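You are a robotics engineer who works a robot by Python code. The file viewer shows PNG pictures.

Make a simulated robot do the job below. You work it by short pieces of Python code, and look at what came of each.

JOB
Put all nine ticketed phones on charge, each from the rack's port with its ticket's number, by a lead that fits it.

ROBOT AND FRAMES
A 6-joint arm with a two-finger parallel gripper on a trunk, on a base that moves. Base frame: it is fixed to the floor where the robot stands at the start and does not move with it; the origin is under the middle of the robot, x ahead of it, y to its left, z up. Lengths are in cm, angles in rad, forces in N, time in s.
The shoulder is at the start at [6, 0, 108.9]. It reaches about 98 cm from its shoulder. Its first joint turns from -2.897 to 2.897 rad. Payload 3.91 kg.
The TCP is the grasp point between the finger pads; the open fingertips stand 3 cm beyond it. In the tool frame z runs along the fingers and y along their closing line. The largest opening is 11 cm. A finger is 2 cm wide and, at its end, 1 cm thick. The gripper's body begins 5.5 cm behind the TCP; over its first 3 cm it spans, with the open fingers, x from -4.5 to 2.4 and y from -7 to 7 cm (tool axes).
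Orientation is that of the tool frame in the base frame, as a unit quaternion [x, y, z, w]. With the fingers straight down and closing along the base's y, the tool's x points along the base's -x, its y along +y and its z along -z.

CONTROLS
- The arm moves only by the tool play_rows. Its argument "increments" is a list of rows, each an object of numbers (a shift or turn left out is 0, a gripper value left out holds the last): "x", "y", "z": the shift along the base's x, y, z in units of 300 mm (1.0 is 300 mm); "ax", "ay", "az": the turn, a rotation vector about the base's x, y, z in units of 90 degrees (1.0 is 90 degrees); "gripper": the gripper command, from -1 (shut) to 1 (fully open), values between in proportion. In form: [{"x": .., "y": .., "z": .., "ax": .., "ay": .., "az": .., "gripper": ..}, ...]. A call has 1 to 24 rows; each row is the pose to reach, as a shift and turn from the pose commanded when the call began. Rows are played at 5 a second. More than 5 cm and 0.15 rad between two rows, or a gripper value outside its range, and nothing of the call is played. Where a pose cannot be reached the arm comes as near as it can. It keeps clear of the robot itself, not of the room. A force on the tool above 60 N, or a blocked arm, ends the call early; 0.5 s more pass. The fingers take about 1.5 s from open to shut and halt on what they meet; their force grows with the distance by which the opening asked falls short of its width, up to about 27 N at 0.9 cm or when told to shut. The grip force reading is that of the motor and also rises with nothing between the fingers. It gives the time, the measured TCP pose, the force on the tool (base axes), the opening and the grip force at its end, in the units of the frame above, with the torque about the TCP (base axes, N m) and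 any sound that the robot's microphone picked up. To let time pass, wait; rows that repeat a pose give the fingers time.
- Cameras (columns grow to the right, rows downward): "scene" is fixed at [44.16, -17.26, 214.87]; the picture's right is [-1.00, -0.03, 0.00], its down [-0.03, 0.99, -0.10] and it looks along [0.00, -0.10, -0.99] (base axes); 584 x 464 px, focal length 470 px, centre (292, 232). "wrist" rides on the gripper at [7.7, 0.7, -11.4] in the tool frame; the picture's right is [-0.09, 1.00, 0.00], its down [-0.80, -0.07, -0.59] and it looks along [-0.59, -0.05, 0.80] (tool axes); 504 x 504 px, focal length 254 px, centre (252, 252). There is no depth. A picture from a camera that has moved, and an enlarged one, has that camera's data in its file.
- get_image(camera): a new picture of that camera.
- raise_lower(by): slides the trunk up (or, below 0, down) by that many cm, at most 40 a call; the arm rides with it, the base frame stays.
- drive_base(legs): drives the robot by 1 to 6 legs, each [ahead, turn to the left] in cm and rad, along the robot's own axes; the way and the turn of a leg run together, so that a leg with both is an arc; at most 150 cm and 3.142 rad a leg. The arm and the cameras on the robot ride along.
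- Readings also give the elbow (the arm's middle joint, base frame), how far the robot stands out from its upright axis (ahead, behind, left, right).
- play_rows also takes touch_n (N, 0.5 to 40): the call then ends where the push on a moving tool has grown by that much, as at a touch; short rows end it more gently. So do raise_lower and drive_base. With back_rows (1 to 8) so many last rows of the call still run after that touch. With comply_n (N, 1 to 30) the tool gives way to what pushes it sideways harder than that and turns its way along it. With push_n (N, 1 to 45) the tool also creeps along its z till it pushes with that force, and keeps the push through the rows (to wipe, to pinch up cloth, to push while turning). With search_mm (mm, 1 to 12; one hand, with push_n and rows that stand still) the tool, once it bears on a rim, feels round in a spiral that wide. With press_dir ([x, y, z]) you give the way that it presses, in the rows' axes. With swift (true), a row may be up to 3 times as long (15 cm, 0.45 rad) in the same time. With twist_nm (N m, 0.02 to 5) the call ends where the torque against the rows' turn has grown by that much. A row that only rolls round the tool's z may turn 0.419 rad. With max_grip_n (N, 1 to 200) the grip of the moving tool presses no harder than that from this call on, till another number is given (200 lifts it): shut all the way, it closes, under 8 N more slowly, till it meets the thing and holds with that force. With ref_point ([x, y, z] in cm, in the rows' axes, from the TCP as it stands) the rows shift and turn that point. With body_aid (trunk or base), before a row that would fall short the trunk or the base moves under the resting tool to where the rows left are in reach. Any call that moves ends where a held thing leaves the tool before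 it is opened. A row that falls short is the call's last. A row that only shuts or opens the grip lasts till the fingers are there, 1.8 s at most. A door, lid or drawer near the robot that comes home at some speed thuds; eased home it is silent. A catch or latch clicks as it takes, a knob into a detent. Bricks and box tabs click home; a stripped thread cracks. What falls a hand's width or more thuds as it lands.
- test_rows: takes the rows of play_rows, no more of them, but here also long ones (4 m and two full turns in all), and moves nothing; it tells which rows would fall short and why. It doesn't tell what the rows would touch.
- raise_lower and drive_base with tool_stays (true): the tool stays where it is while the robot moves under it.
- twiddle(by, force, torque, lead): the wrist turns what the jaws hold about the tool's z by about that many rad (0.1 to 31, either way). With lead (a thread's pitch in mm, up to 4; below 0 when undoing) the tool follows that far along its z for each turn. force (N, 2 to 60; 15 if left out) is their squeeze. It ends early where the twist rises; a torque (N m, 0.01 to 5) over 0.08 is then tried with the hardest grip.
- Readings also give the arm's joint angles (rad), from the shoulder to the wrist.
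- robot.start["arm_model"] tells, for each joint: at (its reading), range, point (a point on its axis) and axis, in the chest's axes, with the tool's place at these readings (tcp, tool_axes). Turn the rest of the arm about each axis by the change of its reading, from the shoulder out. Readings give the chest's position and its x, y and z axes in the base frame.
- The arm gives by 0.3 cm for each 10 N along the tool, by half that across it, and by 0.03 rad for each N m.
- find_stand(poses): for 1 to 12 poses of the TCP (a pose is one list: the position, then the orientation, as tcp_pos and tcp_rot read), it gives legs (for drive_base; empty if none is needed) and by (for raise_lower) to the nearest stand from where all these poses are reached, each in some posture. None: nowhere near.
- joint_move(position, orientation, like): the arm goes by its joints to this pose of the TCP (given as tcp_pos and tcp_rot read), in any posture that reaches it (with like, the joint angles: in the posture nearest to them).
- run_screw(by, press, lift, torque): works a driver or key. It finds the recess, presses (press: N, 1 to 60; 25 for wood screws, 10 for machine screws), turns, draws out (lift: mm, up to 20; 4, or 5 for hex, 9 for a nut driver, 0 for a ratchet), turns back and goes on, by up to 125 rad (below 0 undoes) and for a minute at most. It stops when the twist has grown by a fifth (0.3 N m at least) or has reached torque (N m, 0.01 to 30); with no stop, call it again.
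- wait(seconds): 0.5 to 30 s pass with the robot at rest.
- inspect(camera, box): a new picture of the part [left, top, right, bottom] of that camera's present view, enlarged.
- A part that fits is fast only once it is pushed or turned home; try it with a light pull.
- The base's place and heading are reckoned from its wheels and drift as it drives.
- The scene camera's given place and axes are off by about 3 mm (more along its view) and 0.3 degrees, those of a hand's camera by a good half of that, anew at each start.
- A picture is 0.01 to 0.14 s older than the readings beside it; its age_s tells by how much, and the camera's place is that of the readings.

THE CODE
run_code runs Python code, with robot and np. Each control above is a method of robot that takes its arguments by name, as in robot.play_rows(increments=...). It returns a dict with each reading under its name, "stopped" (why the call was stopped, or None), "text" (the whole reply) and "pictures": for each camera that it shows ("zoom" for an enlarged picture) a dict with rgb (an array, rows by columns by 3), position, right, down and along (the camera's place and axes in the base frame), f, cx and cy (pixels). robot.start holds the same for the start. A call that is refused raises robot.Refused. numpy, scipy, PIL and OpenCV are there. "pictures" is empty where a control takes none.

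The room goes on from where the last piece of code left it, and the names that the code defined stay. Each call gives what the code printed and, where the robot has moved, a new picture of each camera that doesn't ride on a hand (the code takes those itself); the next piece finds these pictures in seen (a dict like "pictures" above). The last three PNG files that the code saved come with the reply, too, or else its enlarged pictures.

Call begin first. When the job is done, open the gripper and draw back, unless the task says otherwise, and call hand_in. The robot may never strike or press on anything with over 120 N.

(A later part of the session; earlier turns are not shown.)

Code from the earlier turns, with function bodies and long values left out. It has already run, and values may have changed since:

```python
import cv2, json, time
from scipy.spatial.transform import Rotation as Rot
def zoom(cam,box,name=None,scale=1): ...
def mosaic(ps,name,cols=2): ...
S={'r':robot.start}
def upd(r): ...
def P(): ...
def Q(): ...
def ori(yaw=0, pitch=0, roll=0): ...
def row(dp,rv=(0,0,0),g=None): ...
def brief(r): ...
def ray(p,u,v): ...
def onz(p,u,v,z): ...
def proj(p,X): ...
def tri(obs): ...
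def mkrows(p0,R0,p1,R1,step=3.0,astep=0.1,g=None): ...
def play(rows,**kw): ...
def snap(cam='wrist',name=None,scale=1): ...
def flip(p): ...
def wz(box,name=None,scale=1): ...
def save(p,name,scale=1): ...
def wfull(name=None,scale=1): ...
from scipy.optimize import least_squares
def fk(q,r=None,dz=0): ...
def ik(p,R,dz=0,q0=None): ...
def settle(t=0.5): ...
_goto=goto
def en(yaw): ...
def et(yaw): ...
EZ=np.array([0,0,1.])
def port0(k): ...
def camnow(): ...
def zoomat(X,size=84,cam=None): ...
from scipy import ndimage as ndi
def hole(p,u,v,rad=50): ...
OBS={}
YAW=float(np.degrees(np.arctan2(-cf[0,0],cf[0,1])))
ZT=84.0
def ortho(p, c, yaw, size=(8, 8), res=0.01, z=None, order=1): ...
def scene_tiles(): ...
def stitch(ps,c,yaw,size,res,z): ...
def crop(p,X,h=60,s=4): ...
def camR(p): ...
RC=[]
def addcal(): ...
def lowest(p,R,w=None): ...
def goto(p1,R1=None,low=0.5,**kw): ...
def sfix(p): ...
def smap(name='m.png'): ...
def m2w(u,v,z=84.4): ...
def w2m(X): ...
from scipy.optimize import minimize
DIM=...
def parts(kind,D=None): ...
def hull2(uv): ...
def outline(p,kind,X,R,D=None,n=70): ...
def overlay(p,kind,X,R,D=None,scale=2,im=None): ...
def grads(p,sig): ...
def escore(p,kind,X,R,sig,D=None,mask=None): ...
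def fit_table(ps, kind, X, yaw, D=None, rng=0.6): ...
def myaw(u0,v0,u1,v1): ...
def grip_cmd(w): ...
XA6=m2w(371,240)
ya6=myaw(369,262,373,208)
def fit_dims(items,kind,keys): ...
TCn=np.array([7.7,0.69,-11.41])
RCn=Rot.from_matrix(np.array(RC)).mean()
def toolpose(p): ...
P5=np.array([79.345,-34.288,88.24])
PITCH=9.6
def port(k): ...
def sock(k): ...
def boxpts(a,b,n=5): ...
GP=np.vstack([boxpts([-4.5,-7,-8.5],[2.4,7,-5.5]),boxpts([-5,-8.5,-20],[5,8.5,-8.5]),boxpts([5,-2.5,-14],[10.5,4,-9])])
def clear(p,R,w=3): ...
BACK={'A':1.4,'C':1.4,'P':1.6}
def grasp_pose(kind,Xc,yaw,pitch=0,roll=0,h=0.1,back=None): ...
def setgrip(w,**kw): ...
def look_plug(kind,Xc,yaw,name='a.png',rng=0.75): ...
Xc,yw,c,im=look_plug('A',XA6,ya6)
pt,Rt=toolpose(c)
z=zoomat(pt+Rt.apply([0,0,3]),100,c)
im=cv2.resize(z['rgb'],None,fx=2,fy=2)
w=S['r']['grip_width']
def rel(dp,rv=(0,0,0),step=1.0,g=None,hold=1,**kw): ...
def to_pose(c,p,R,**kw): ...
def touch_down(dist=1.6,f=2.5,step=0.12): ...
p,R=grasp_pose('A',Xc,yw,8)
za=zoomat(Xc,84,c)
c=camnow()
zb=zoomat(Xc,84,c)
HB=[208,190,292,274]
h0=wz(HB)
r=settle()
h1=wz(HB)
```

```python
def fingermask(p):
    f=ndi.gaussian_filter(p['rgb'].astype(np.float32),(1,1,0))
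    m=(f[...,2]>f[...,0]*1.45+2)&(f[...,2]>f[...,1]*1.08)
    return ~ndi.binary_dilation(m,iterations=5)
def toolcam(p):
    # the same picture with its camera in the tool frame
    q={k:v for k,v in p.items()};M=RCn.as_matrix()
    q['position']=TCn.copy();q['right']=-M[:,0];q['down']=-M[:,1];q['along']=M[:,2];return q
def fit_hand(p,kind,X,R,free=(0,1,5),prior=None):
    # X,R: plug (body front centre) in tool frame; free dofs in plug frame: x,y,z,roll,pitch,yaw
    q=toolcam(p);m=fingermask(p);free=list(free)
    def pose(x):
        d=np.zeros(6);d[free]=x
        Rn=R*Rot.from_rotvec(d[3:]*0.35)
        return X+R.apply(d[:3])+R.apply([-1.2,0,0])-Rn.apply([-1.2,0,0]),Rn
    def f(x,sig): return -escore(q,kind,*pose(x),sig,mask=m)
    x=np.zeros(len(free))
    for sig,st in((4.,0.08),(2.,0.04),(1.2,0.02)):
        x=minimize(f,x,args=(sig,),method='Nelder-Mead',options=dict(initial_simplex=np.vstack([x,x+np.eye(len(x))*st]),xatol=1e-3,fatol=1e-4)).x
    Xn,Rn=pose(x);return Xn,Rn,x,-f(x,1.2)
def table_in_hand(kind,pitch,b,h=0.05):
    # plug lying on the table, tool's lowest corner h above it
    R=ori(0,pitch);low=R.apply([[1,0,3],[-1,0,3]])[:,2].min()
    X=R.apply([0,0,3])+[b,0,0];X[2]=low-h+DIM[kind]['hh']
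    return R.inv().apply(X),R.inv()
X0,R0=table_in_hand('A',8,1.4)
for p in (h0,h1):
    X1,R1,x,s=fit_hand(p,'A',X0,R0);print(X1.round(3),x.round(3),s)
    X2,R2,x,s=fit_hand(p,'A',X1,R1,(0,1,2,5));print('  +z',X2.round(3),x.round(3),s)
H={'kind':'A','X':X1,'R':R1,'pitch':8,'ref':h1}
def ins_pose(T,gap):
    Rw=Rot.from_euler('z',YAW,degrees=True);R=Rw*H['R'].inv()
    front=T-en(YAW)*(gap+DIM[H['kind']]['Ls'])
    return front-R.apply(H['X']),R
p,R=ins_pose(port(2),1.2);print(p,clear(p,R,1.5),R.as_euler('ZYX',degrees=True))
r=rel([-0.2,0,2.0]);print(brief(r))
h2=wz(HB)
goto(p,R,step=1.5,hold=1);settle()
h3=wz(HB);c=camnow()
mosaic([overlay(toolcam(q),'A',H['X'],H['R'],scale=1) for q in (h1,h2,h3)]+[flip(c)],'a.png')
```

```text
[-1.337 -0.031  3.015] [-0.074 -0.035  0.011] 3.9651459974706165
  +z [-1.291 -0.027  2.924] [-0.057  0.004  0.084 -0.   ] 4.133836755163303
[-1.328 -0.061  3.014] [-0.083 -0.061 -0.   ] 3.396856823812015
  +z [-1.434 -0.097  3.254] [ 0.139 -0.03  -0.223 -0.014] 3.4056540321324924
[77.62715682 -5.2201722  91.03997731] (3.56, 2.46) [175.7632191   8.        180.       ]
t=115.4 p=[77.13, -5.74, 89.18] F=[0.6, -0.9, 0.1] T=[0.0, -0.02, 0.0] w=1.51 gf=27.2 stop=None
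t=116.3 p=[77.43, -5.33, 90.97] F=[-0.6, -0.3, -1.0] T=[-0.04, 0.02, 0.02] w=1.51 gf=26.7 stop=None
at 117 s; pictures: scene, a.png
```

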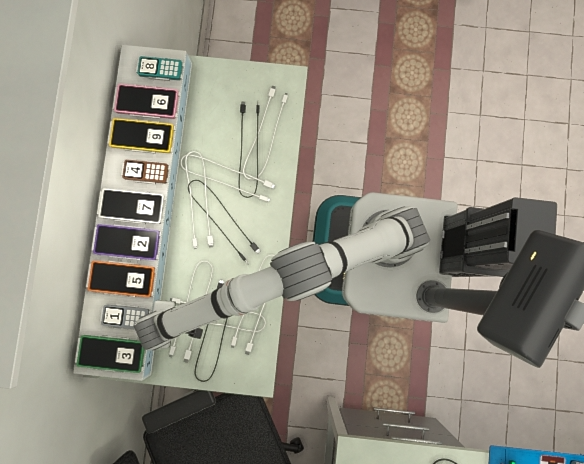

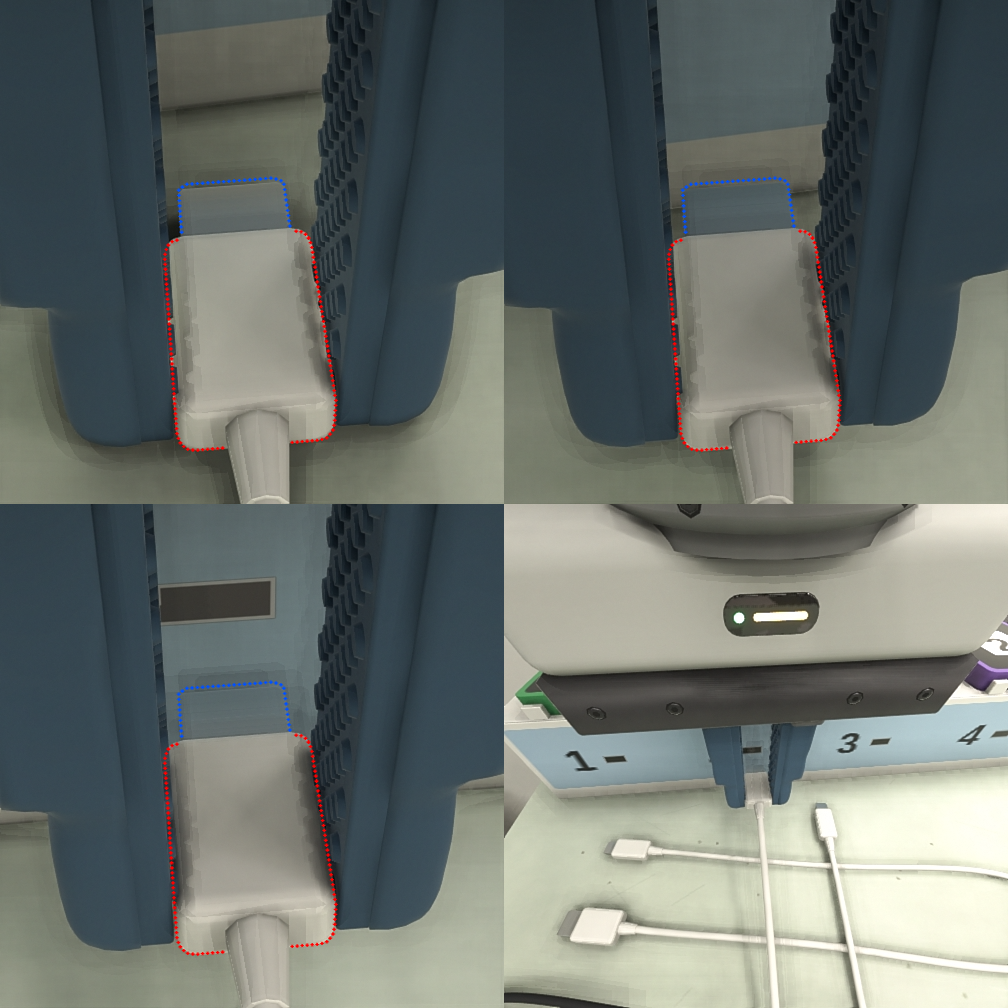

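```python
FR=0.0125
def facerect(p,C,size,res=FR,img=None,interp=cv2.INTER_LINEAR):
    W=int(round(size[0]/res));Hh=int(round(size[1]/res))
    a,b=np.meshgrid((np.arange(W)+.5-W/2)*res,(np.arange(Hh)+.5-Hh/2)*res)
    X=np.array(C)-a[...,None]*et(YAW)-b[...,None]*EZ
    uv=proj(p,X).astype(np.float32)-0.5
    return cv2.remap(p['rgb'] if img is None else img,uv[...,0],uv[...,1],interp)
def shifted(p,dt,rv=None,about=None):
    q={k:v for k,v in p.items()}
    pos=np.array(p['position'],float)
    if rv is not None:
        R=Rot.from_rotvec(rv)
        for k in('right','down','along'): q[k]=R.apply(p[k])
        if about is not None: pos=about+R.apply(pos-about)
    q['position']=pos+dt;return q
FEAT={}
for k in range(1,10):
    p,u,v=OBS['P',k][0]
    # slide the camera so that port and socket land on the model
    def f(t):
        q=shifted(p,t);return np.r_[proj(q,port(k))-[u,v],0.05*(proj(q,sock(k))-OBS['S',k][0][1:]),t*3]
    t=least_squares(f,np.zeros(3)).x;q=shifted(p,t)
    C=port(k)+et(YAW)*2.15
    FEAT['D',k]=(C,facerect(q,C,(2.0,2.4)))
    FEAT['P',k]=(port(k),facerect(q,port(k),(1.8,1.0)))
    o,d=ray(q,*OBS['S',k][0][1:]);Xs=o+d*((sock(k)-o)@en(YAW))/(d@en(YAW))
    FEAT['S',k]=(sock(k),facerect(q,Xs,(1.4,0.8) if k not in(2,6,9) else (0.8,0.8)))
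    print(k,t.round(2),(Xs-sock(k)).round(3))
def gray(a): return np.log(a.astype(np.float32).mean(2)+20)
def match(p,key,rng=0.6,mask=None,C=None):
    C0,T=FEAT[key];C=C0 if C is None else C
    h,w=T.shape[:2];m=int(rng/FR)
    size=((w+2*m)*FR,(h+2*m)*FR)
    I=gray(facerect(p,C,size));mk=np.ones(p['rgb'].shape[:2],np.float32) if mask is None else mask.astype(np.float32)
    M=(facerect(p,C,size,img=mk)>0.99).astype(np.float32);Tg=gray(T);one=np.ones_like(Tg)
    I=I-I[M>0].mean() if M.any() else I;Tg=Tg-Tg.mean()
    cc=lambda a,b: cv2.matchTemplate(a.astype(np.float32),b.astype(np.float32),cv2.TM_CCORR)
    N=cc(M,one)+1e-6;sI=cc(I*M,one);sT=cc(M,Tg)
    num=cc(I*M,Tg)-sI*sT/N;vI=cc(I*I*M,one)-sI**2/N;vT=cc(M,Tg*Tg)-sT**2/N
    ncc=num/np.sqrt(np.maximum(vI*vT,1e-6));ncc[(N<0.5*h*w)|(vI<1e-2)|(vT<0.3*(Tg**2).sum())]=-1
    j,i=np.unravel_index(ncc.argmax(),ncc.shape);s=ncc[j,i]
    if s<0 or not(0<i<2*m and 0<j<2*m): return None,s,0
    pk=lambda a,b,c:0.5*(a-c)/(a-2*b+c) if a-2*b+c<0 else 0
    di=i+pk(*ncc[j,i-1:i+2])-m;dj=j+pk(*ncc[j-1:j+2,i])-m
    return C-di*FR*et(YAW)-dj*FR*EZ,float(s),float(N[j,i]/(h*w))
def handmask(p):
    m=fingermask(p)
    q=toolcam(p);mm=np.zeros(m.shape,np.uint8)
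    if H.get('kind'):
        for pts in parts(H['kind']):
            cv2.fillConvexPoly(mm,np.round(hull2(proj(q,H['X']+H['R'].apply(pts)))[0]).astype(np.int32),1)
    return m&~ndi.binary_dilation(mm>0,iterations=5)
def locate(k,target='P',verbose=True,rng=0.6):
    c=camnow();obs=[];pics={}
    for j in range(max(1,k-2),min(9,k+2)+1):
        if abs(j-k)==2 and k not in(1,9): continue
        Xz=port(j)+et(YAW)*1.1+EZ*(0 if target=='P' else 1.6)
        u,v=proj(c,Xz)
        if not(20<u<484 and 20<v<484): continue
        z=wz(HB) if (j==k and target=='P') else zoomat(Xz,84 if abs(j-k)<2 else 96,c)
        pics[j]=z;mk=handmask(z)
        for t in ('D','P'):
            X,s,fr=match(z,(t,j),rng,mk)
            if X is not None and s>0.9: obs.append(((t,j),z,proj(z,X),s,fr))
    T=port(k) if target=='P' else sock(k)
    def f(x):
        res=[]
        for key,z,uv,s,fr in obs:
            res+=list((proj(shifted(z,x[:3],x[3:],T),FEAT[key][0])-uv)/(0.7 if fr>0.95 else 1.2))
        cam=shifted(c,x[:3],x[3:],T)['position']-c['position']
        return np.r_[res,cam/0.2,x[3:]/0.003]
    sol=least_squares(f,np.zeros(6),loss='soft_l1',x_scale=[.1,.1,.1,.003,.003,.003]);x=sol.x
    if verbose: print(' feats',[(o[0][0]+str(o[0][1]),round(o[3],2)) for o in obs],'res',np.abs(sol.fun[:-6]).max().round(1) if obs else None,'corr',x[:3].round(2),np.degrees(x[3:]).round(2))
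    L=dict(c=shifted(c,x[:3],x[3:],T),x=x,T=T,pics=pics,n=len(obs),raw=c)
    L['fix']=lambda p:shifted(p,x[:3],x[3:],T)
    return L
def plug_err(L,T):
    pt,Rt=toolpose(L['c']);Rw=Rt*H['R'];tip=pt+Rt.apply(H['X'])+Rw.apply([DIM[H['kind']]['Ls'],0,0])
    B=np.array([en(YAW),et(YAW),EZ]);e=B@(tip-T)
    a=np.degrees((Rot.from_euler('z',-YAW,degrees=True)*Rw).as_rotvec())
    return e,a
L=locate(2);print(plug_err(L,port(2)))
L=locate(2);print(plug_err(L,port(2)))
```

```text
1 [0.11 0.09 0.11] [0.    0.001 0.006]
2 [-0.02 -0.05 -0.03] [-0.001 -0.013  0.057]
3 [0.06 0.14 0.05] [ 0.     0.    -0.001]
4 [0.01 0.05 0.  ] [ 0.     0.006 -0.009]
5 [ 0.   -0.02  0.01] [-0.001 -0.007 -0.027]
6 [0.01 0.03 0.  ] [-0.001 -0.009  0.037]
7 [-0.02 -0.01 -0.02] [-0.    -0.003 -0.021]
8 [-0.01 -0.07 -0.  ] [-0.    -0.    -0.027]
9 [-0.05  0.05 -0.08] [-0.001 -0.008  0.011]
 feats [('D1', 1.0), ('P1', 0.97), ('P2', 0.98), ('D3', 1.0), ('P3', 1.0)] res 3.2 corr [ 0.2  -0.04 -0.14] [-0.   -0.    0.01]
(array([-1.28259431, -0.08448322, -0.23594857]), array([-0.23967532, -0.09927627,  0.07064219]))
 feats [('D1', 1.0), ('P1', 0.97), ('P2', 0.98), ('D3', 1.0), ('P3', 1.0)] res 3.2 corr [ 0.2  -0.04 -0.14] [-0.   -0.    0.01]
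(array([-1.28261422, -0.08433946, -0.23593237]), array([-0.24049441, -0.09927045,  0.06980673]))
at 117 s; pictures: 219_zoom.png, 220_zoom.png, 221_zoom.png
```

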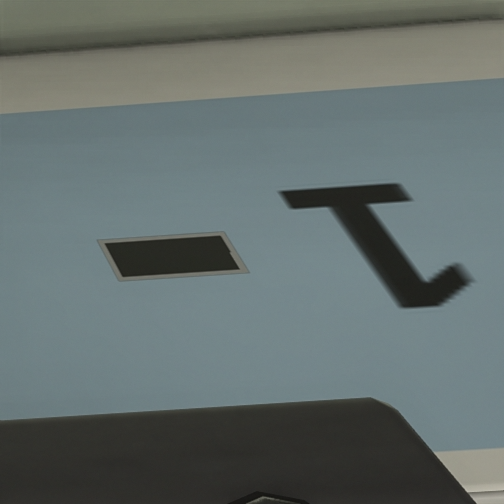

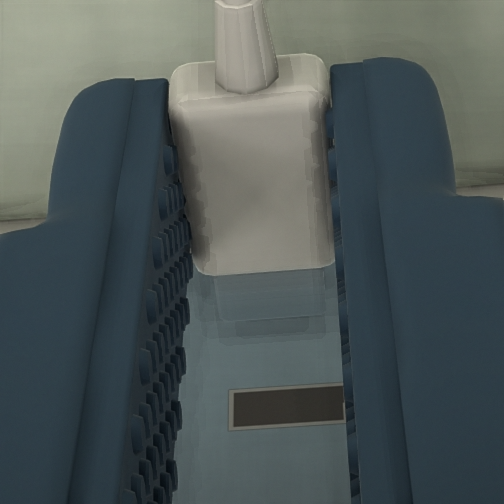

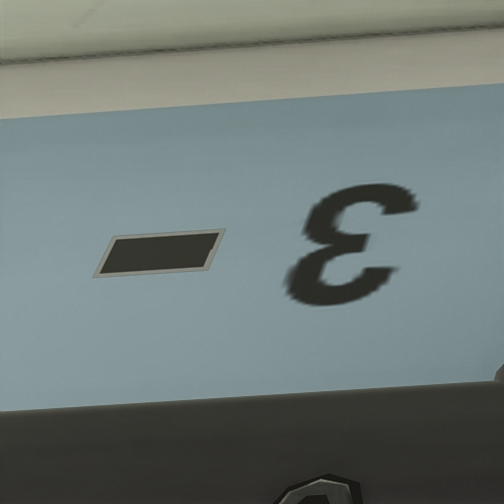

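```python
def Bw(v): return v[0]*en(YAW)+v[1]*et(YAW)+v[2]*EZ
# take the plug 0.05 nearer along the line of sight (size fit)
d=(H['X']-TCn);H['X']=H['X']-d/np.linalg.norm(d)*0.06
def draw_align(L,T,z=None,scale=2):
    z=z or wz(HB);q=L['fix'](z)
    im=overlay(toolcam(z),H['kind'],H['X'],H['R'],scale=scale)
    D=DIM[H['kind']];e,a=plug_err(L,T)
    for sy in(-1,1):
        for sz in(-1,1):
            u,v=proj(q,T+Bw([0,e[1]+sy*D['sw'],e[2]+sz*D['sh']]))*scale
            cv2.circle(im,(int(u*8),int(v*8)),20,(0,255,0),-1,cv2.LINE_AA,3)
    return im
e,a=plug_err(L,port(2))
r=rel(Bw([-0.45-e[0],-e[1],-e[2]]),step=0.3,hold=2);print(brief(r))
L=locate(2);e,a=plug_err(L,port(2));print(e.round(3),a.round(2))
save(draw_align(L,port(2)),'a.png')
```

```text
t=118.1 p=[78.36, -5.36, 91.21] F=[0.1, 0.3, -0.7] T=[0.03, -0.02, 0.02] w=1.51 gf=27.1 stop=None
 feats [('D1', 1.0), ('P1', 0.97), ('P2', 0.94), ('D3', 1.0), ('P3', 1.0)] res 3.3 corr [ 0.2   0.03 -0.15] [ 0.05 -0.01  0.06]
[-0.475 -0.004  0.099] [-0.25 -0.02  0.04]
at 118 s; pictures: scene, a.png
```

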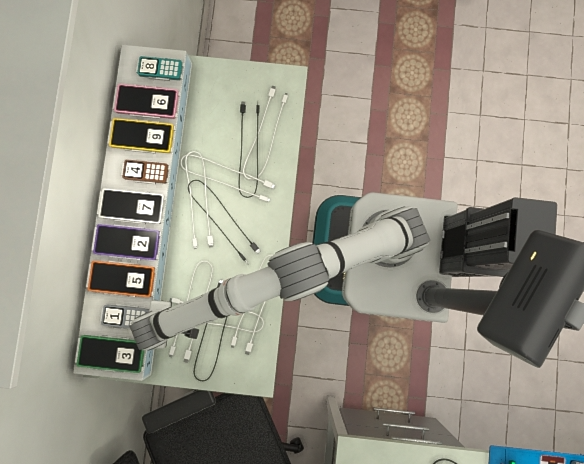

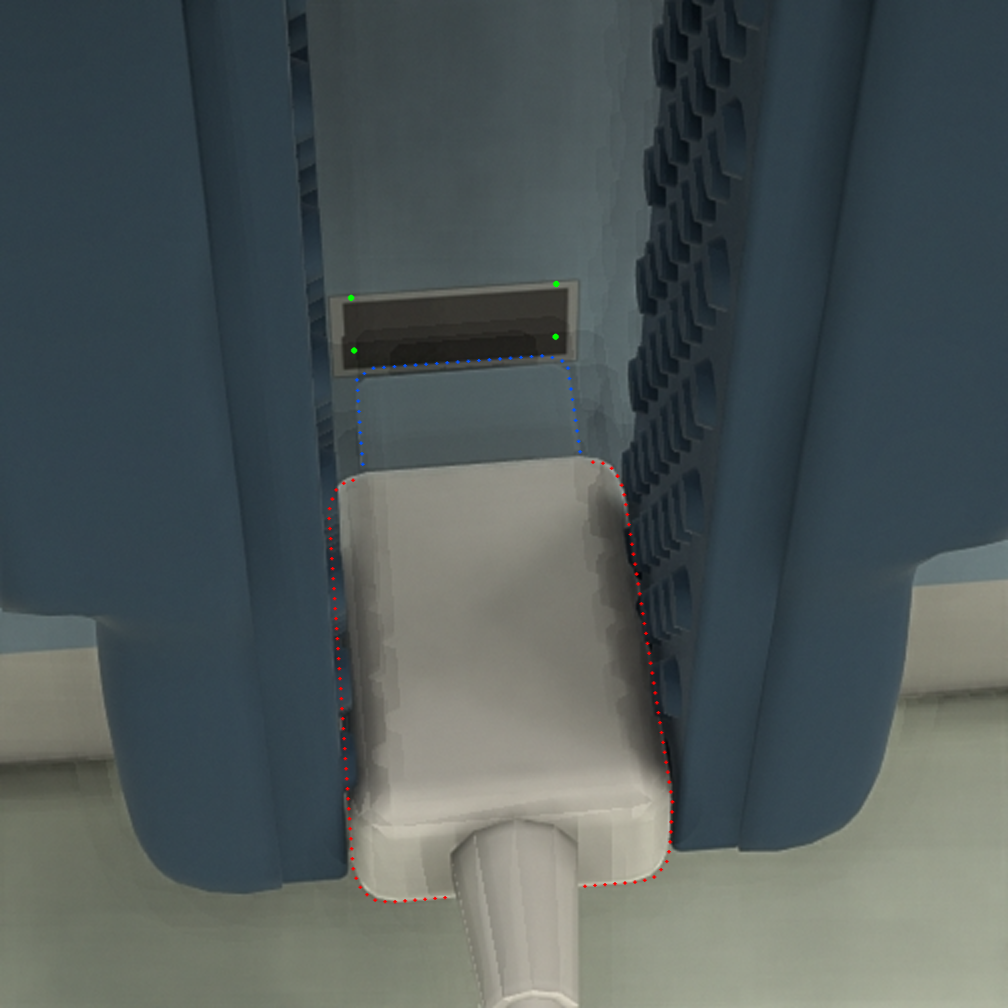

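```python
def fr(r):
    f=np.array(r.get('mean force',r['force']));return np.round([f@en(YAW),f@et(YAW),f[2]],1)
r=rel(Bw([0.2,0,-0.09]),step=0.3,hold=2)
ims=[]
for i in range(8):
    r=settle();L=locate(2,verbose=False);e,a=plug_err(L,port(2));f=fr(r)
    print(i,e.round(3),a.round(2),'F',f,r['torque'],L['n'],[l for l in S.get('lt','').split('\n') if 'sound' in l])
    ims.append(L['pics'][2])
    if np.linalg.norm(f)>7:break
    r=rel(Bw([0.17,0,0]),step=0.06,hold=1);S['lt']=r['text']
mosaic(ims,'a.png',4)
```

```text
0 [-0.219 -0.053  0.018] [-0.27 -0.03  0.02] F [-0.5  0.1 -0. ] [-0.01, -0.03, 0.01] 5 []
1 [-0.104 -0.047  0.077] [-0.21  0.03  0.08] F [-0.   0.4 -0.1] [-0.03, -0.01, 0.01] 4 []
2 [ 0.01  -0.026  0.033] [-0.22 -0.03  0.06] F [-0.3 -0.  -0.2] [-0.03, -0.01, 0.0] 4 []
3 [ 0.217  0.012 -0.095] [-0.2   0.26  0.1 ] F [-2.1 -0.2 -3.9] [0.0, 0.15, 0.03] 4 []
4 [ 0.389 -0.019 -0.104] [-0.09  0.26  0.17] F [-3.3  0.7 -2.8] [0.02, 0.12, 0.06] 4 []
5 [ 0.454 -0.04  -0.108] [-0.13  0.36  0.17] F [-5.7  1.  -3. ] [0.03, 0.2, 0.03] 4 []
6 [ 0.545 -0.023 -0.11 ] [-0.26  0.54  0.04] F [-7.3 -1.  -2.3] [0.0, 0.27, -0.02] 4 []
at 128 s; pictures: scene
```

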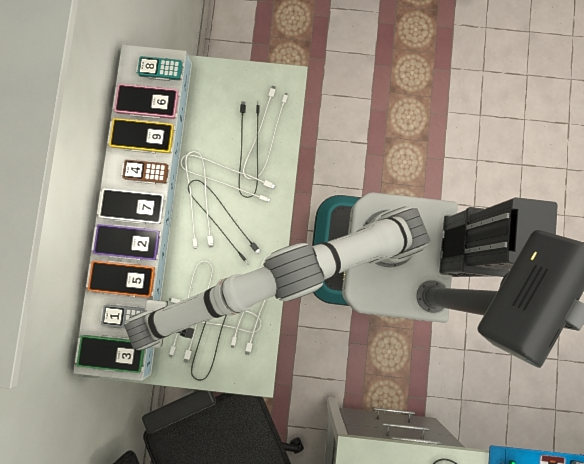

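```python
r=rel(Bw([0,0,-0.06]),hold=2)
for i in range(7):
    r=settle();L=locate(2,verbose=False);e,a=plug_err(L,port(2));f=fr(r)
    print(i,e.round(3),a.round(2),'F',f,r['torque'],L['n'],[l for l in S.get('lt','').split('\n') if 'sound' in l or 'click' in l])
    ims.append(L['pics'][2])
    if np.linalg.norm(f)>15:break
    r=rel(Bw([0.14,0,0]),step=0.05,hold=1);S['lt']=r['text']
print(S['lt'])
mosaic([ims[i] for i in (2,3,6,7,-2,-1)],'a.png',3)
```

```text
0 [ 0.546 -0.022 -0.11 ] [-0.26  0.54  0.05] F [-8.  -0.6 -2.4] [0.02, 0.24, -0.07] 4 []
1 [ 0.6   -0.011 -0.113] [-0.29  0.61  0.02] F [-9.4 -1.3 -1.8] [0.0, 0.31, -0.04] 4 []
2 [ 0.662 -0.007 -0.114] [-0.32  0.73  0.02] F [-11.3  -1.5  -2. ] [-0.01, 0.35, -0.04] 4 []
3 [ 0.881 -0.017 -0.123] [-0.18  0.57  0.14] F [-9.4  0.2 -2.2] [0.04, 0.31, -0.01] 4 []
4 [ 1.08  -0.011 -0.133] [-0.18  0.58  0.16] F [-10.5   0.3  -2.4] [0.05, 0.34, 0.01] 4 []
5 [ 1.084 -0.01  -0.138] [-0.21  0.86  0.15] F [-13.    0.7  -2.6] [0.09, 0.38, 0.04] 4 []
6 [ 1.085 -0.01  -0.137] [-0.25  0.96  0.16] F [-14.7   0.5  -2.7] [0.04, 0.4, -0.04] 4 []
time: 138.9
tcp_pos: [79.79, -5.43, 91.02]
tcp_rot: [0.036, 0.998, -0.006, 0.06]
force: [-19.7, 2.1, -1.2]
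torque: [0.05, 0.48, -0.03]
grip_width: 1.51
gripper_force: 27.4
joint angles: [-0.473, 0.738, 0.0, 1.281, -0.068, 1.019, 0.492]
elbow: [45.12, -18.43, 123.57]
joints allow a turn about the tool's z of: [2.443, -3.491]
trunk travel left (down, up): [-39.4, 21.6]
robot x, y, heading: [11.63, -29.42, -0.088]
stands out: [69.7, 26.0, 35.0, 26.3]
chest position: [11.7, -29.1, 96.86]
chest axes: [[0.9964, -0.0845, 0.0016], [0.0845, 0.9964, -0.0001], [-0.0015, 0.0002, 1.0]]
at 139 s; pictures: scene, a.png
```

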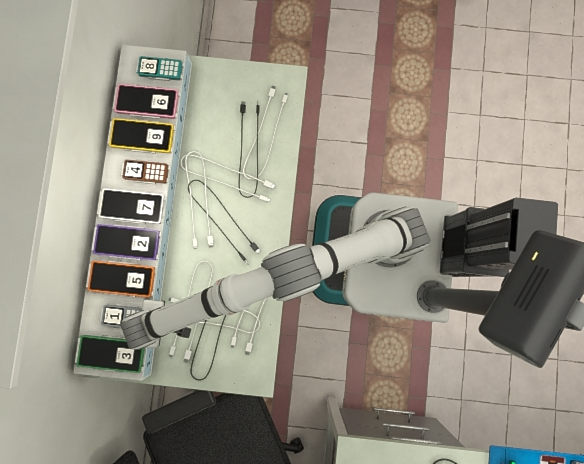

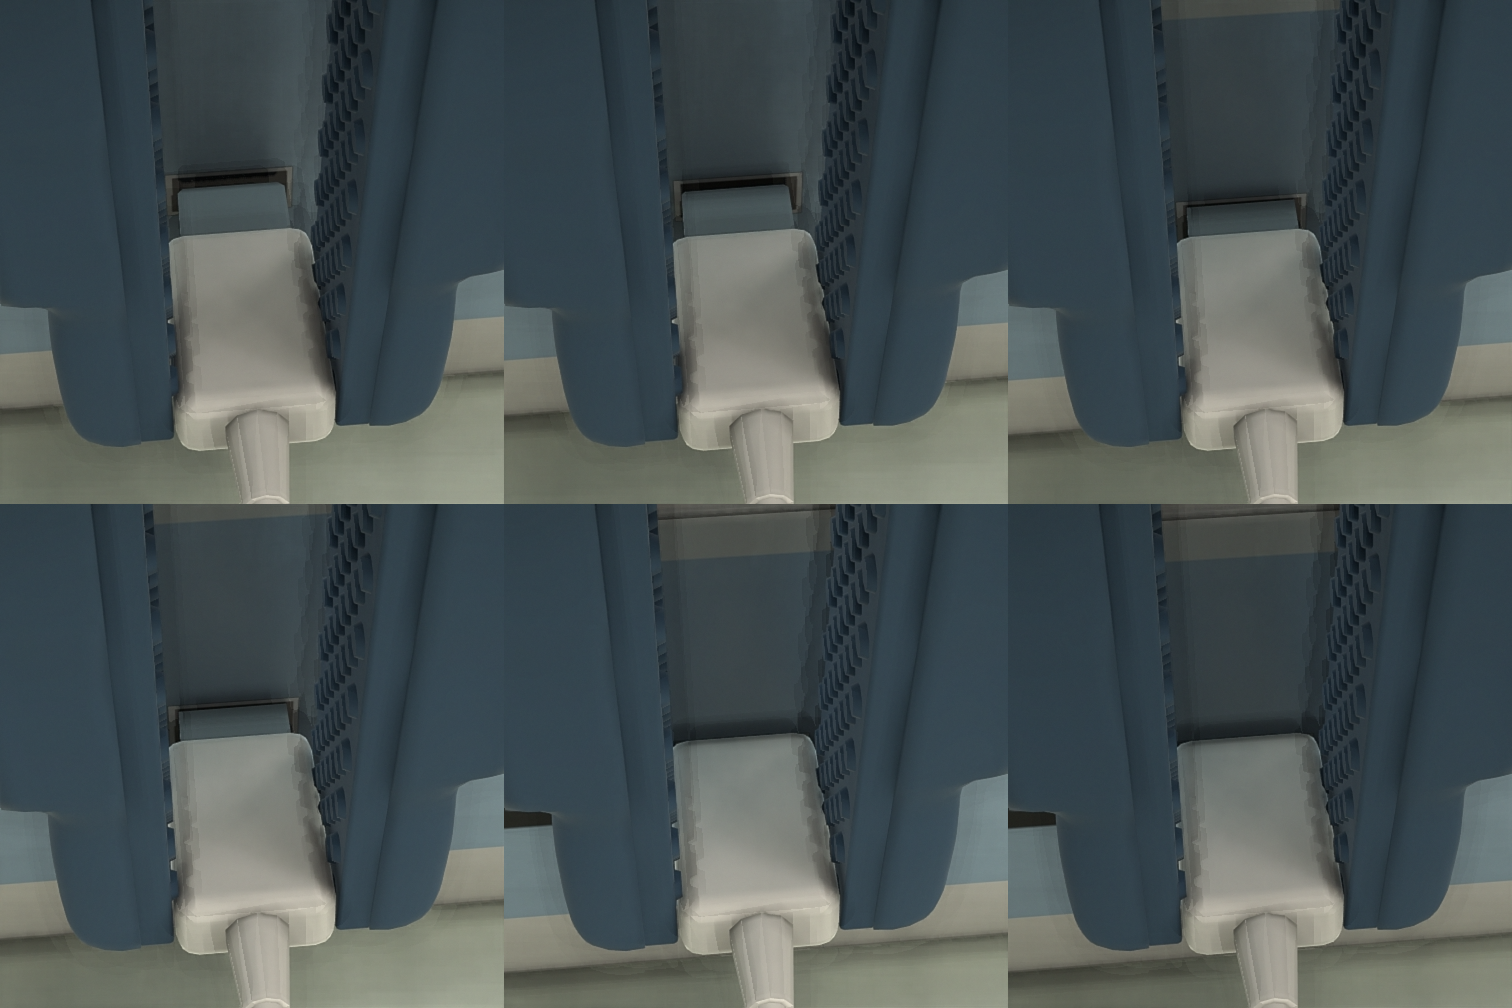

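```python
d=(H['X']-TCn);H['X']=H['X']+d/np.linalg.norm(d)*0.06
SHIFT=0.26
def plug_err(L,T):
    d=H['X']+H['R'].apply([0.5,0,0])-TCn;X=H['X']-d/np.linalg.norm(d)*SHIFT
    pt,Rt=toolpose(L['c']);Rw=Rt*H['R'];tip=pt+Rt.apply(X)+Rw.apply([DIM[H['kind']]['Ls'],0,0])
    B=np.array([en(YAW),et(YAW),EZ]);e=B@(tip-T)
    a=np.degrees((Rot.from_euler('z',-YAW,degrees=True)*Rw).as_rotvec())
    return e,a
def status(k,T,tg='P',lab=''):
    r=settle();L=locate(k,tg,verbose=False);e,a=plug_err(L,T);f=fr(r)
    print(lab,e.round(3),a.round(2),'F',f,r['torque'],L['n']);return L,e,a,f
L,e,a,f=status(2,port(2))
for i in range(8):
    r=rel(Bw([-0.25 if f[0]<-6 else -0.12,0,0]),step=0.1,hold=1)
    L,e,a,f=status(2,port(2))
    if f[0]>2.5:break
save(L['pics'][2],'a.png')
```

```text
[ 0.961 -0.001  0.012] [-0.3   1.09  0.16] F [-19.5   0.1  -0.4] [0.08, 0.52, -0.02] 4
 [0.963 0.003 0.014] [-0.27  0.77  0.13] F [-15.2   0.2  -1.2] [0.04, 0.39, 0.02] 4
 [ 0.963 -0.004  0.016] [-0.24  0.5   0.07] F [-7.5 -0.9 -2.1] [-0.02, 0.23, -0.02] 4
 [ 0.963 -0.     0.019] [-0.21  0.15  0.07] F [-1.4  0.2 -2.5] [0.01, 0.05, 0.0] 4
 [ 0.96  -0.007  0.025] [-0.11 -0.29  0.13] F [ 3.8  0.1 -2.4] [0.04, -0.08, -0.01] 4
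at 145 s; pictures: scene, a.png
```

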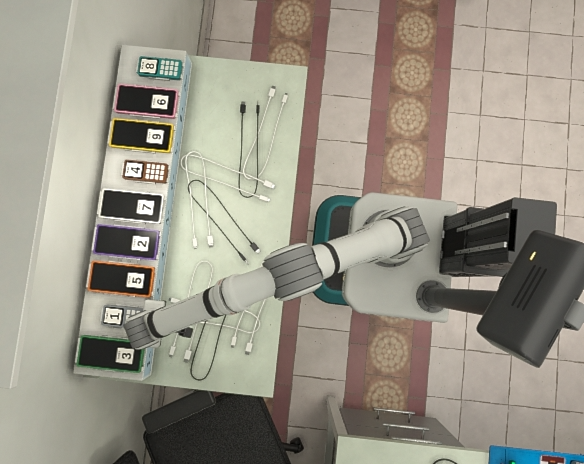

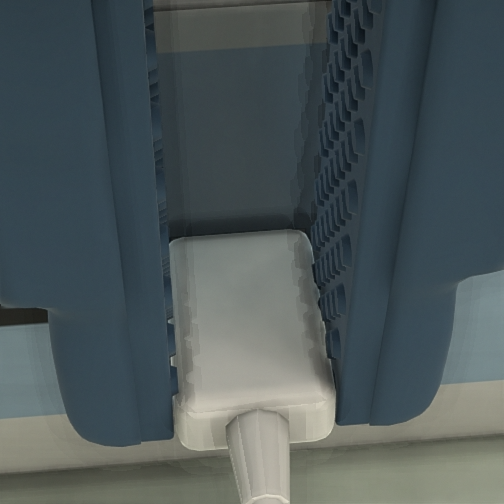

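```python
r=rel(Bw([0.12,0,-0.06]),step=0.1);L,e,a,f=status(2,port(2))
r=setgrip(2.8);print(brief(r))
a1=wz(HB)
r=rel(Bw([-0.3,0,3]),step=1);r=rel(Bw([-3,0,6]),step=2);print(brief(r))
H['kind']=None
c=camnow();a2=zoomat(port(2),84,c)
mosaic([a1,a2,flip(c)],'a.png',3)
```

```text
[ 0.959 -0.008  0.022] [-0.13 -0.27  0.12] F [2.4 0.2 0.5] [-0.01, -0.07, 0.03] 4
t=146.9 p=[79.71, -5.38, 90.99] F=[-0.1, -1.1, -0.9] T=[-0.03, -0.02, 0.0] w=2.83 gf=0.1 stop=None
t=149.6 p=[76.54, -5.16, 100.02] F=[-0.1, 0.2, 0.1] T=[-0.03, -0.01, -0.02] w=2.83 gf=0.1 stop=None
at 150 s; pictures: scene, a.png
```

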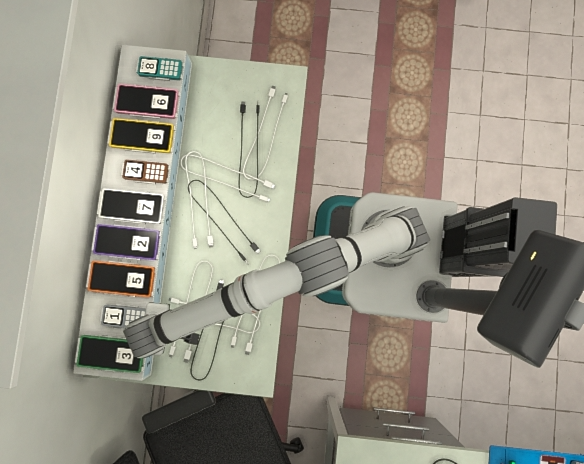

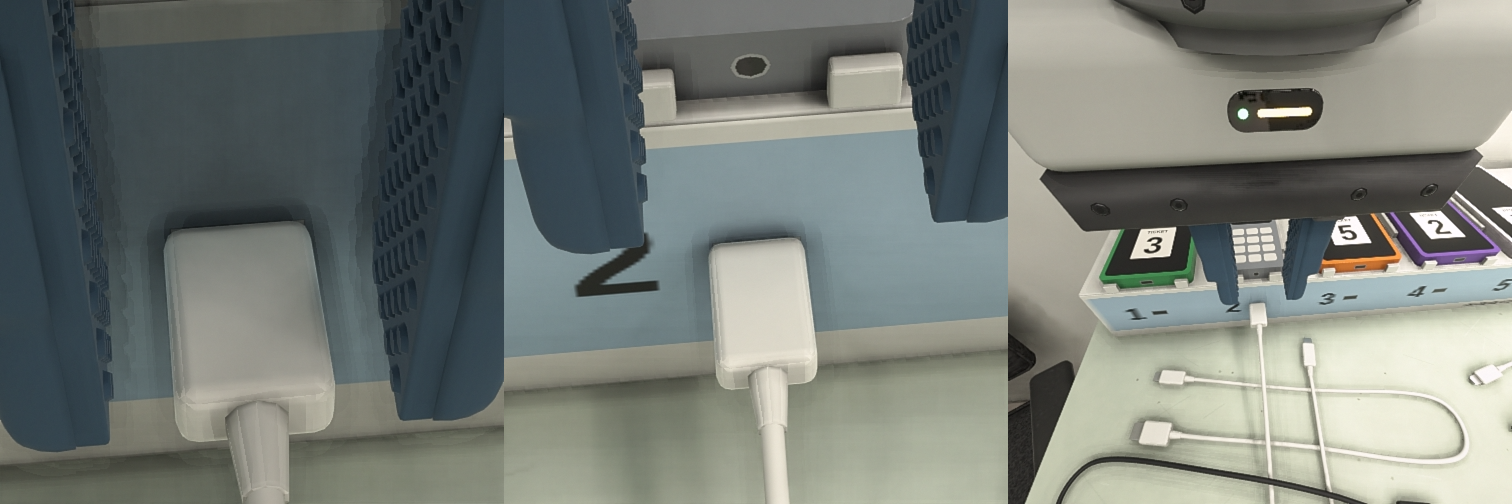

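```python
def park(side=None):
    p=P()
    if side is None: side=1 if p[1]>-33 else -1
    if p[2]<101: goto([p[0]-1,p[1],102],quiet=True)
    if side>0: goto([40,4,108],ori(YAW+30,0),step=4,quiet=True)
    else: goto([34,-68,108],ori(YAW-30,0),step=4,quiet=True)
_g3=_goto
def goto(p1,R1=None,low=0.5,quiet=False,**kw):
    R=Q() if R1 is None else R1
    if lowest(p1,R)<ZT+low: raise Exception('too low %s'%lowest(p1,R))
    cl=clear(p1,R,S['r']['grip_width'])
    if min(cl)<0.3: raise Exception('too near the rack %s'%(cl,))
    r=_goto(p1,R1,quiet=True,**kw)
    for l in r['text'].split('\n'):
        if 'out of reach' in l or 'sound' in l or 'heard' in l: print(l)
    e=np.linalg.norm(P()-np.array(p1))
    if e>0.6: print('resid',round(e,2))
    if not quiet: print(brief(r))
    return r
park();smap('a.png');
```

```text
at 153 s; pictures: scene, a.png
```

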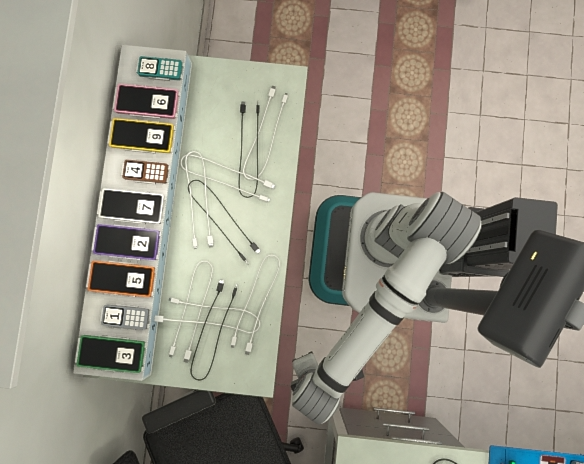

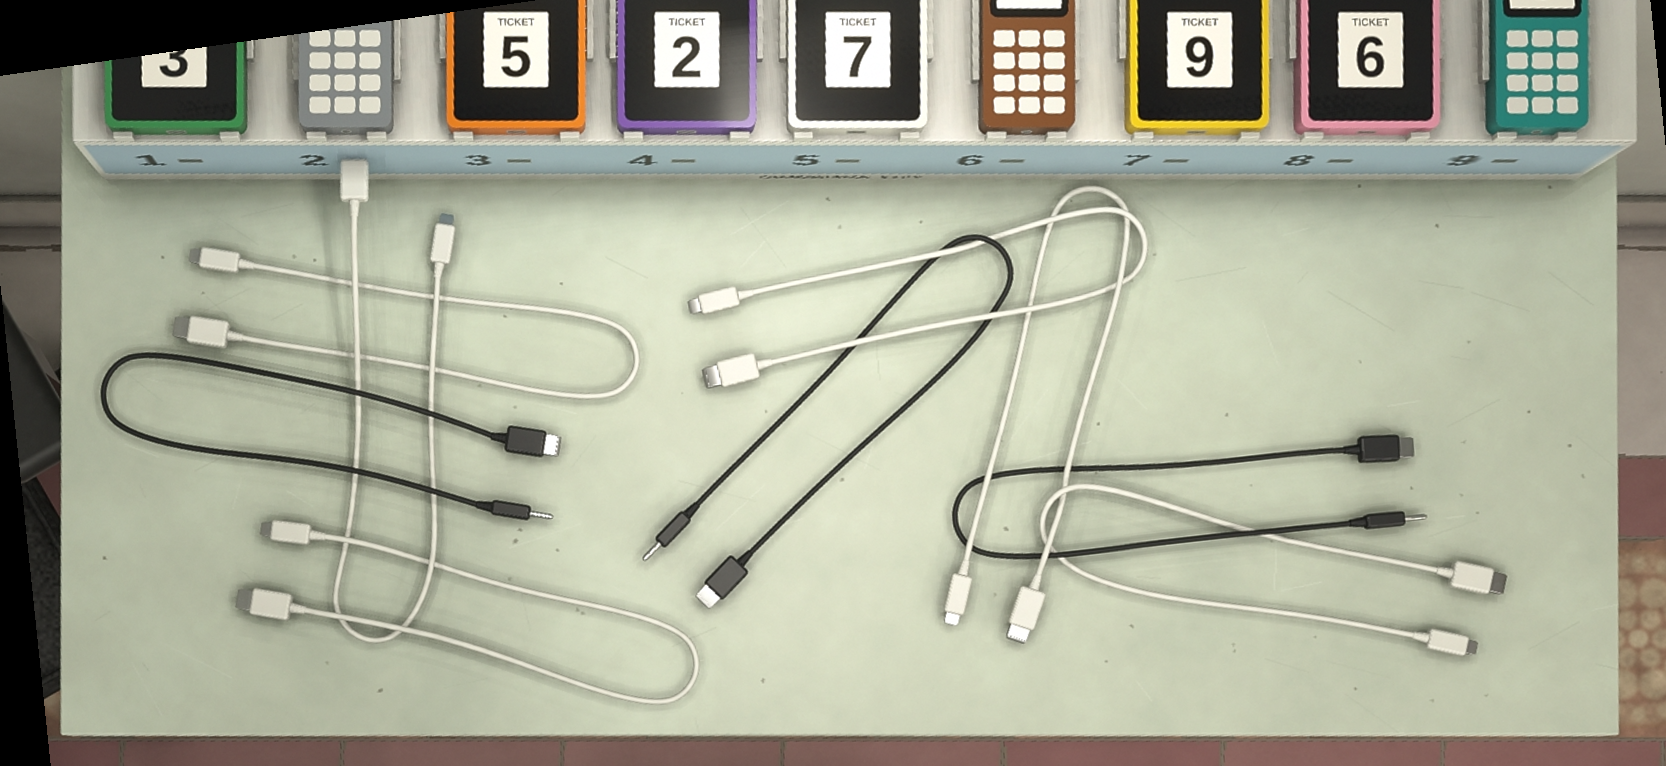

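```python
OPEN={'A':2.9,'C':2.5,'P':2.1}
def travel(p,R,zsafe=100,g=None):
    # rise, go over, come down
    p=np.array(p,float);a=P();z=max(zsafe,p[2])
    if np.linalg.norm((p-a)[:2])>2 or (R*Q().inv()).magnitude()>0.3:
        if a[2]<z-1: goto([a[0],a[1],z],quiet=True)
        turn_to([p[0],p[1],z],R,g=g)
    return goto(p,R,g=g,hold=1,quiet=True)
def yaw_of(R):
    x=R.apply([-1,0,0]);return np.degrees(np.arctan2(x[1],x[0]))
def arm_yaw(p):
    c=np.array(S['r']['chest position']);return np.degrees(np.arctan2(p[1]-c[1],p[0]-c[0]-6))
def wrapd(a): return (a+180)%360-180
def turn_to(p,R,step=4,g=None,**kw):
    # turn the way that keeps the last joint inside its range
    a=P();R0=Q();y0=arm_yaw(a)+wrapd(yaw_of(R0)-arm_yaw(a));y1=arm_yaw(p)+wrapd(yaw_of(R)-arm_yaw(p))
    if abs(y1-y0)>150:
        Rm=Rot.from_euler('z',(y1-y0)/2,degrees=True)*R0
        goto((a+np.array(p))/2,Rm,step=step,astep=0.13,g=g,quiet=True,**kw)
    return goto(p,R,step=step,astep=0.13,g=g,quiet=True,**kw)
def hover(kind,Xc,yaw,pitch=0,roll=0,hh=2.2,w=None,name='a.png'):
    p,R=grasp_pose(kind,Xc,yaw,pitch,roll);print('clear',clear(p,R),'j7',round(wrapd(yaw-arm_yaw(p))))
    travel(p+EZ*hh,R,g=grip_cmd(w or OPEN[kind]));settle()
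    Xc2,y2,c,im=look_plug(kind,Xc,yaw,name)
    S['hov']=dict(kind=kind,Xc=Xc2,yaw=y2,c=c,pitch=pitch,roll=roll,im=im)
def grab(back=None,name='b.png'):
    global H
    h=S['hov'];kind=h['kind'];b=BACK[kind] if back is None else back
    p,R=grasp_pose(kind,h['Xc'],h['yaw'],h['pitch'],h['roll'],back=b)
    assert min(clear(p,R))>0.3,clear(p,R)
    r=to_pose(h['c'],p+EZ*0.75,R,touch_n=4)
    if r['stopped']: print('touched early',brief(r));mosaic([wz(HB)],name);return False
    r=touch_down()
    if not r['stopped'] or abs(P()[2]-(p[2]-0.1))>0.3: print('odd touch height',P()[2]-(p[2]-0.1));mosaic([wz(HB)],name);return False
    rel([0,0,0.05]);h0=wz(HB)
    setgrip(0);r=settle();print('grip',brief(r));h1=wz(HB)
    X0,R0=table_in_hand(kind,h['pitch'],b)
    Xa,Ra,x0,s0=fit_hand(h0,kind,X0,R0)
    X1,R1,x,s=fit_hand(h1,kind,X0+R0.apply([x0[0],-0.05,0]),R0,free=(0,1))
    print('in hand',X1.round(3),x0.round(3),x.round(3),round(s0,2),round(s,2))
    H={'kind':kind,'X':X1,'R':R1,'pitch':h['pitch'],'ref':h1}
    r=rel([0,0,2.0]);h2=wz(HB)
    mosaic([overlay(toolcam(h0),kind,Xa,Ra,scale=1)]+[overlay(toolcam(q),kind,X1,R1,scale=1) for q in (h1,h2)],name,3)
    return True
hover('A',m2w(527,441),myaw(505,438,560,445))
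grab()
```

```text
clear (7.35, 13.25) j7 -119
fit [ 64.89 -14.22  84.36] -102.5 score 3.33 shift [0.   0.21]
touch t=162.1 p=[65.01, -14.03, 87.02] F=[0.1, 0.4, 0.4] T=[0.0, 0.01, -0.04] w=2.91 gf=0.0 stop=stopped in row 9: the force on the tool changed by as much as was asked; the commanded pose now lies on the row's line, as far along as the tool got
grip t=163.8 p=[64.84, -13.91, 87.09] F=[-0.4, -0.8, 0.2] T=[0.04, 0.0, 0.0] w=1.51 gf=26.8 stop=None
in hand [-1.548 -0.041  2.69 ] [ 0.128 -0.091  0.011] [0.021 0.009] 2.94 3.55
at 165 s; pictures: scene, a.png, b.png
```

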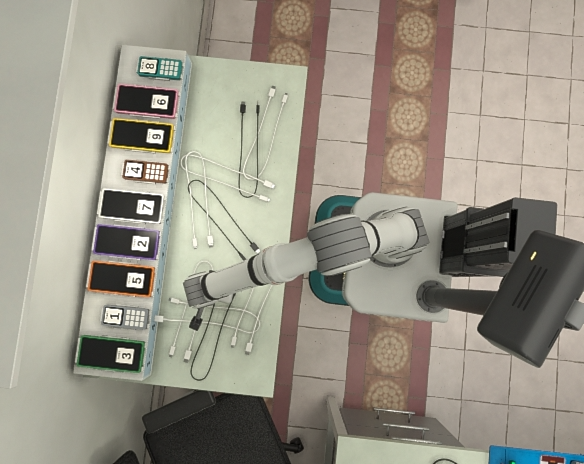

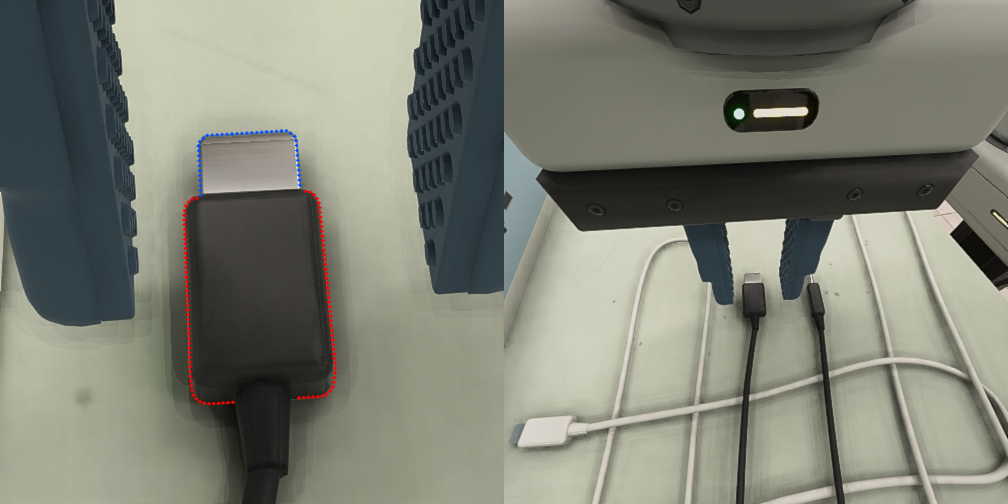

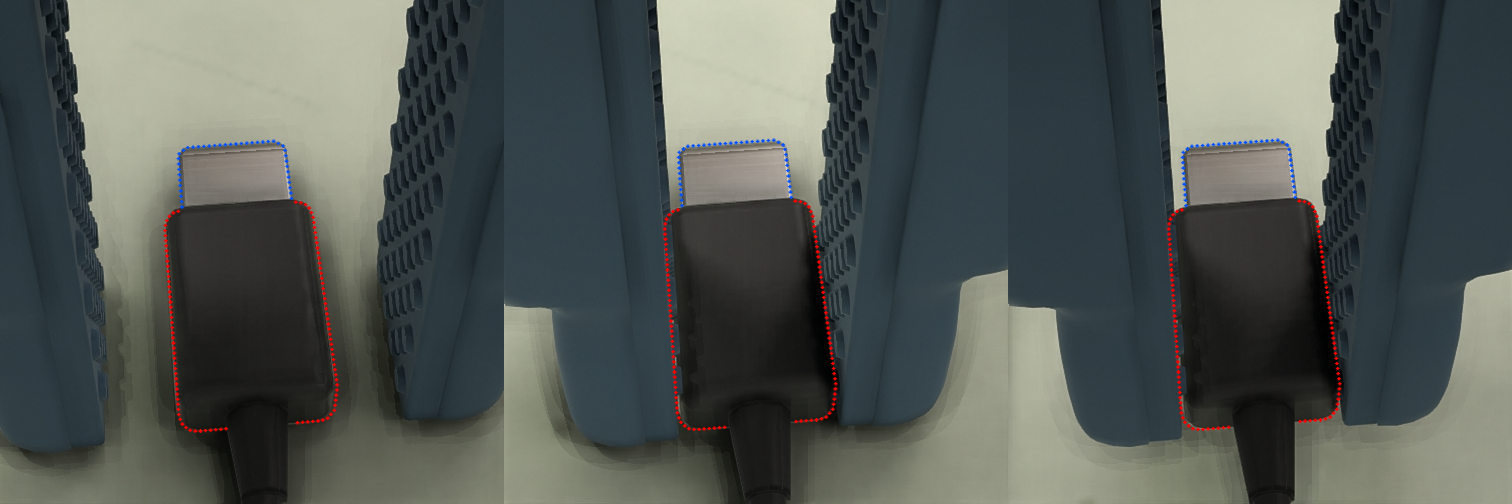

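```python
def plug_at(X,yaw):
    R=Rot.from_euler('z',yaw,degrees=True)*H['R'].inv();return np.array(X,float)-R.apply(H['X']),R
def carry(wps,step=2.5):
    # waypoints: (map u, map v, height over the table, yaw)
    for u,v,h,yw in wps:
        p,R=plug_at(m2w(u,v,ZT+h),yw);r=turn_to(p,R,step=step)
        print('  at',(u,v,h,yw),'F',r['force'],'w',r['grip_width'],r['stopped'] or '')
        if r['stopped']: return False
    return True
def target(k,tg,L=None):
    if tg=='P': return port(k)
    return SOCK.get(k,sock(k))
SOCK={}
def align(k,tg='P',name='a.png',first=True):
    T=target(k,tg)
    if first:
        p,R=ins_pose(T,3.0);goto(p,R,step=2,quiet=True)
        p,R=ins_pose(T,1.3);goto(p,R,step=1,hold=1,quiet=True)
    for it in range(6):
        r=settle();L=locate(k,tg,verbose=(it==0));e,a=plug_err(L,T);print('  ',e.round(3),a.round(2),'F',fr(r),L['n'])
        if L['n']<2: print('too few features');break
        if abs(e[1])<0.035 and abs(e[2])<0.035 and e[0]>-0.55 and np.abs(a).max()<0.6:break
        rv=Bw(-np.radians(a)) if np.abs(a).max()>0.4 else np.zeros(3)
        tip=Q().apply(H['X']+H['R'].apply([DIM[H['kind']]['Ls'],0,0]))
        rel(Bw([max(-0.4-e[0],0) if e[0]<-0.3 else -0.35-e[0],-e[1],-e[2]])-np.cross(rv,tip),rv,step=0.3,hold=2)
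    z=wz(HB)
    im=draw_align(L,T,z,scale=1.5)
    mosaic([im,cv2.resize(flip(L['raw'])['rgb'],None,fx=1.5,fy=1.5)],name)
    S['L']=L;return L,e,a
carry([(520,441,9,-102),(380,400,11,-50),(230,330,9,YAW)])
L,e,a=align(1)
```

```text
at (520, 441, 9, -102) F [0.0, 0.6, 0.2] w 1.51 
  at (380, 400, 11, -50) F [0.5, -0.2, -0.4] w 1.51 
  at (230, 330, 9, -4.2435997738601605) F [0.3, -1.5, -0.7] w 1.51 
 feats [('P1', 0.97), ('D2', 1.0)] res 0.2 corr [ 0.16 -0.08 -0.02] [ 0.04 -0.02 -0.06]
   [-1.313  0.125  0.036] [ 0.39 -0.28  0.15] F [ 0.2  0.2 -0.1] 2
   [-0.552 -0.009  0.111] [ 0.41 -0.26  0.18] F [-0.3  0.   0.2] 1
too few features
at 175 s; pictures: scene, a.png
```

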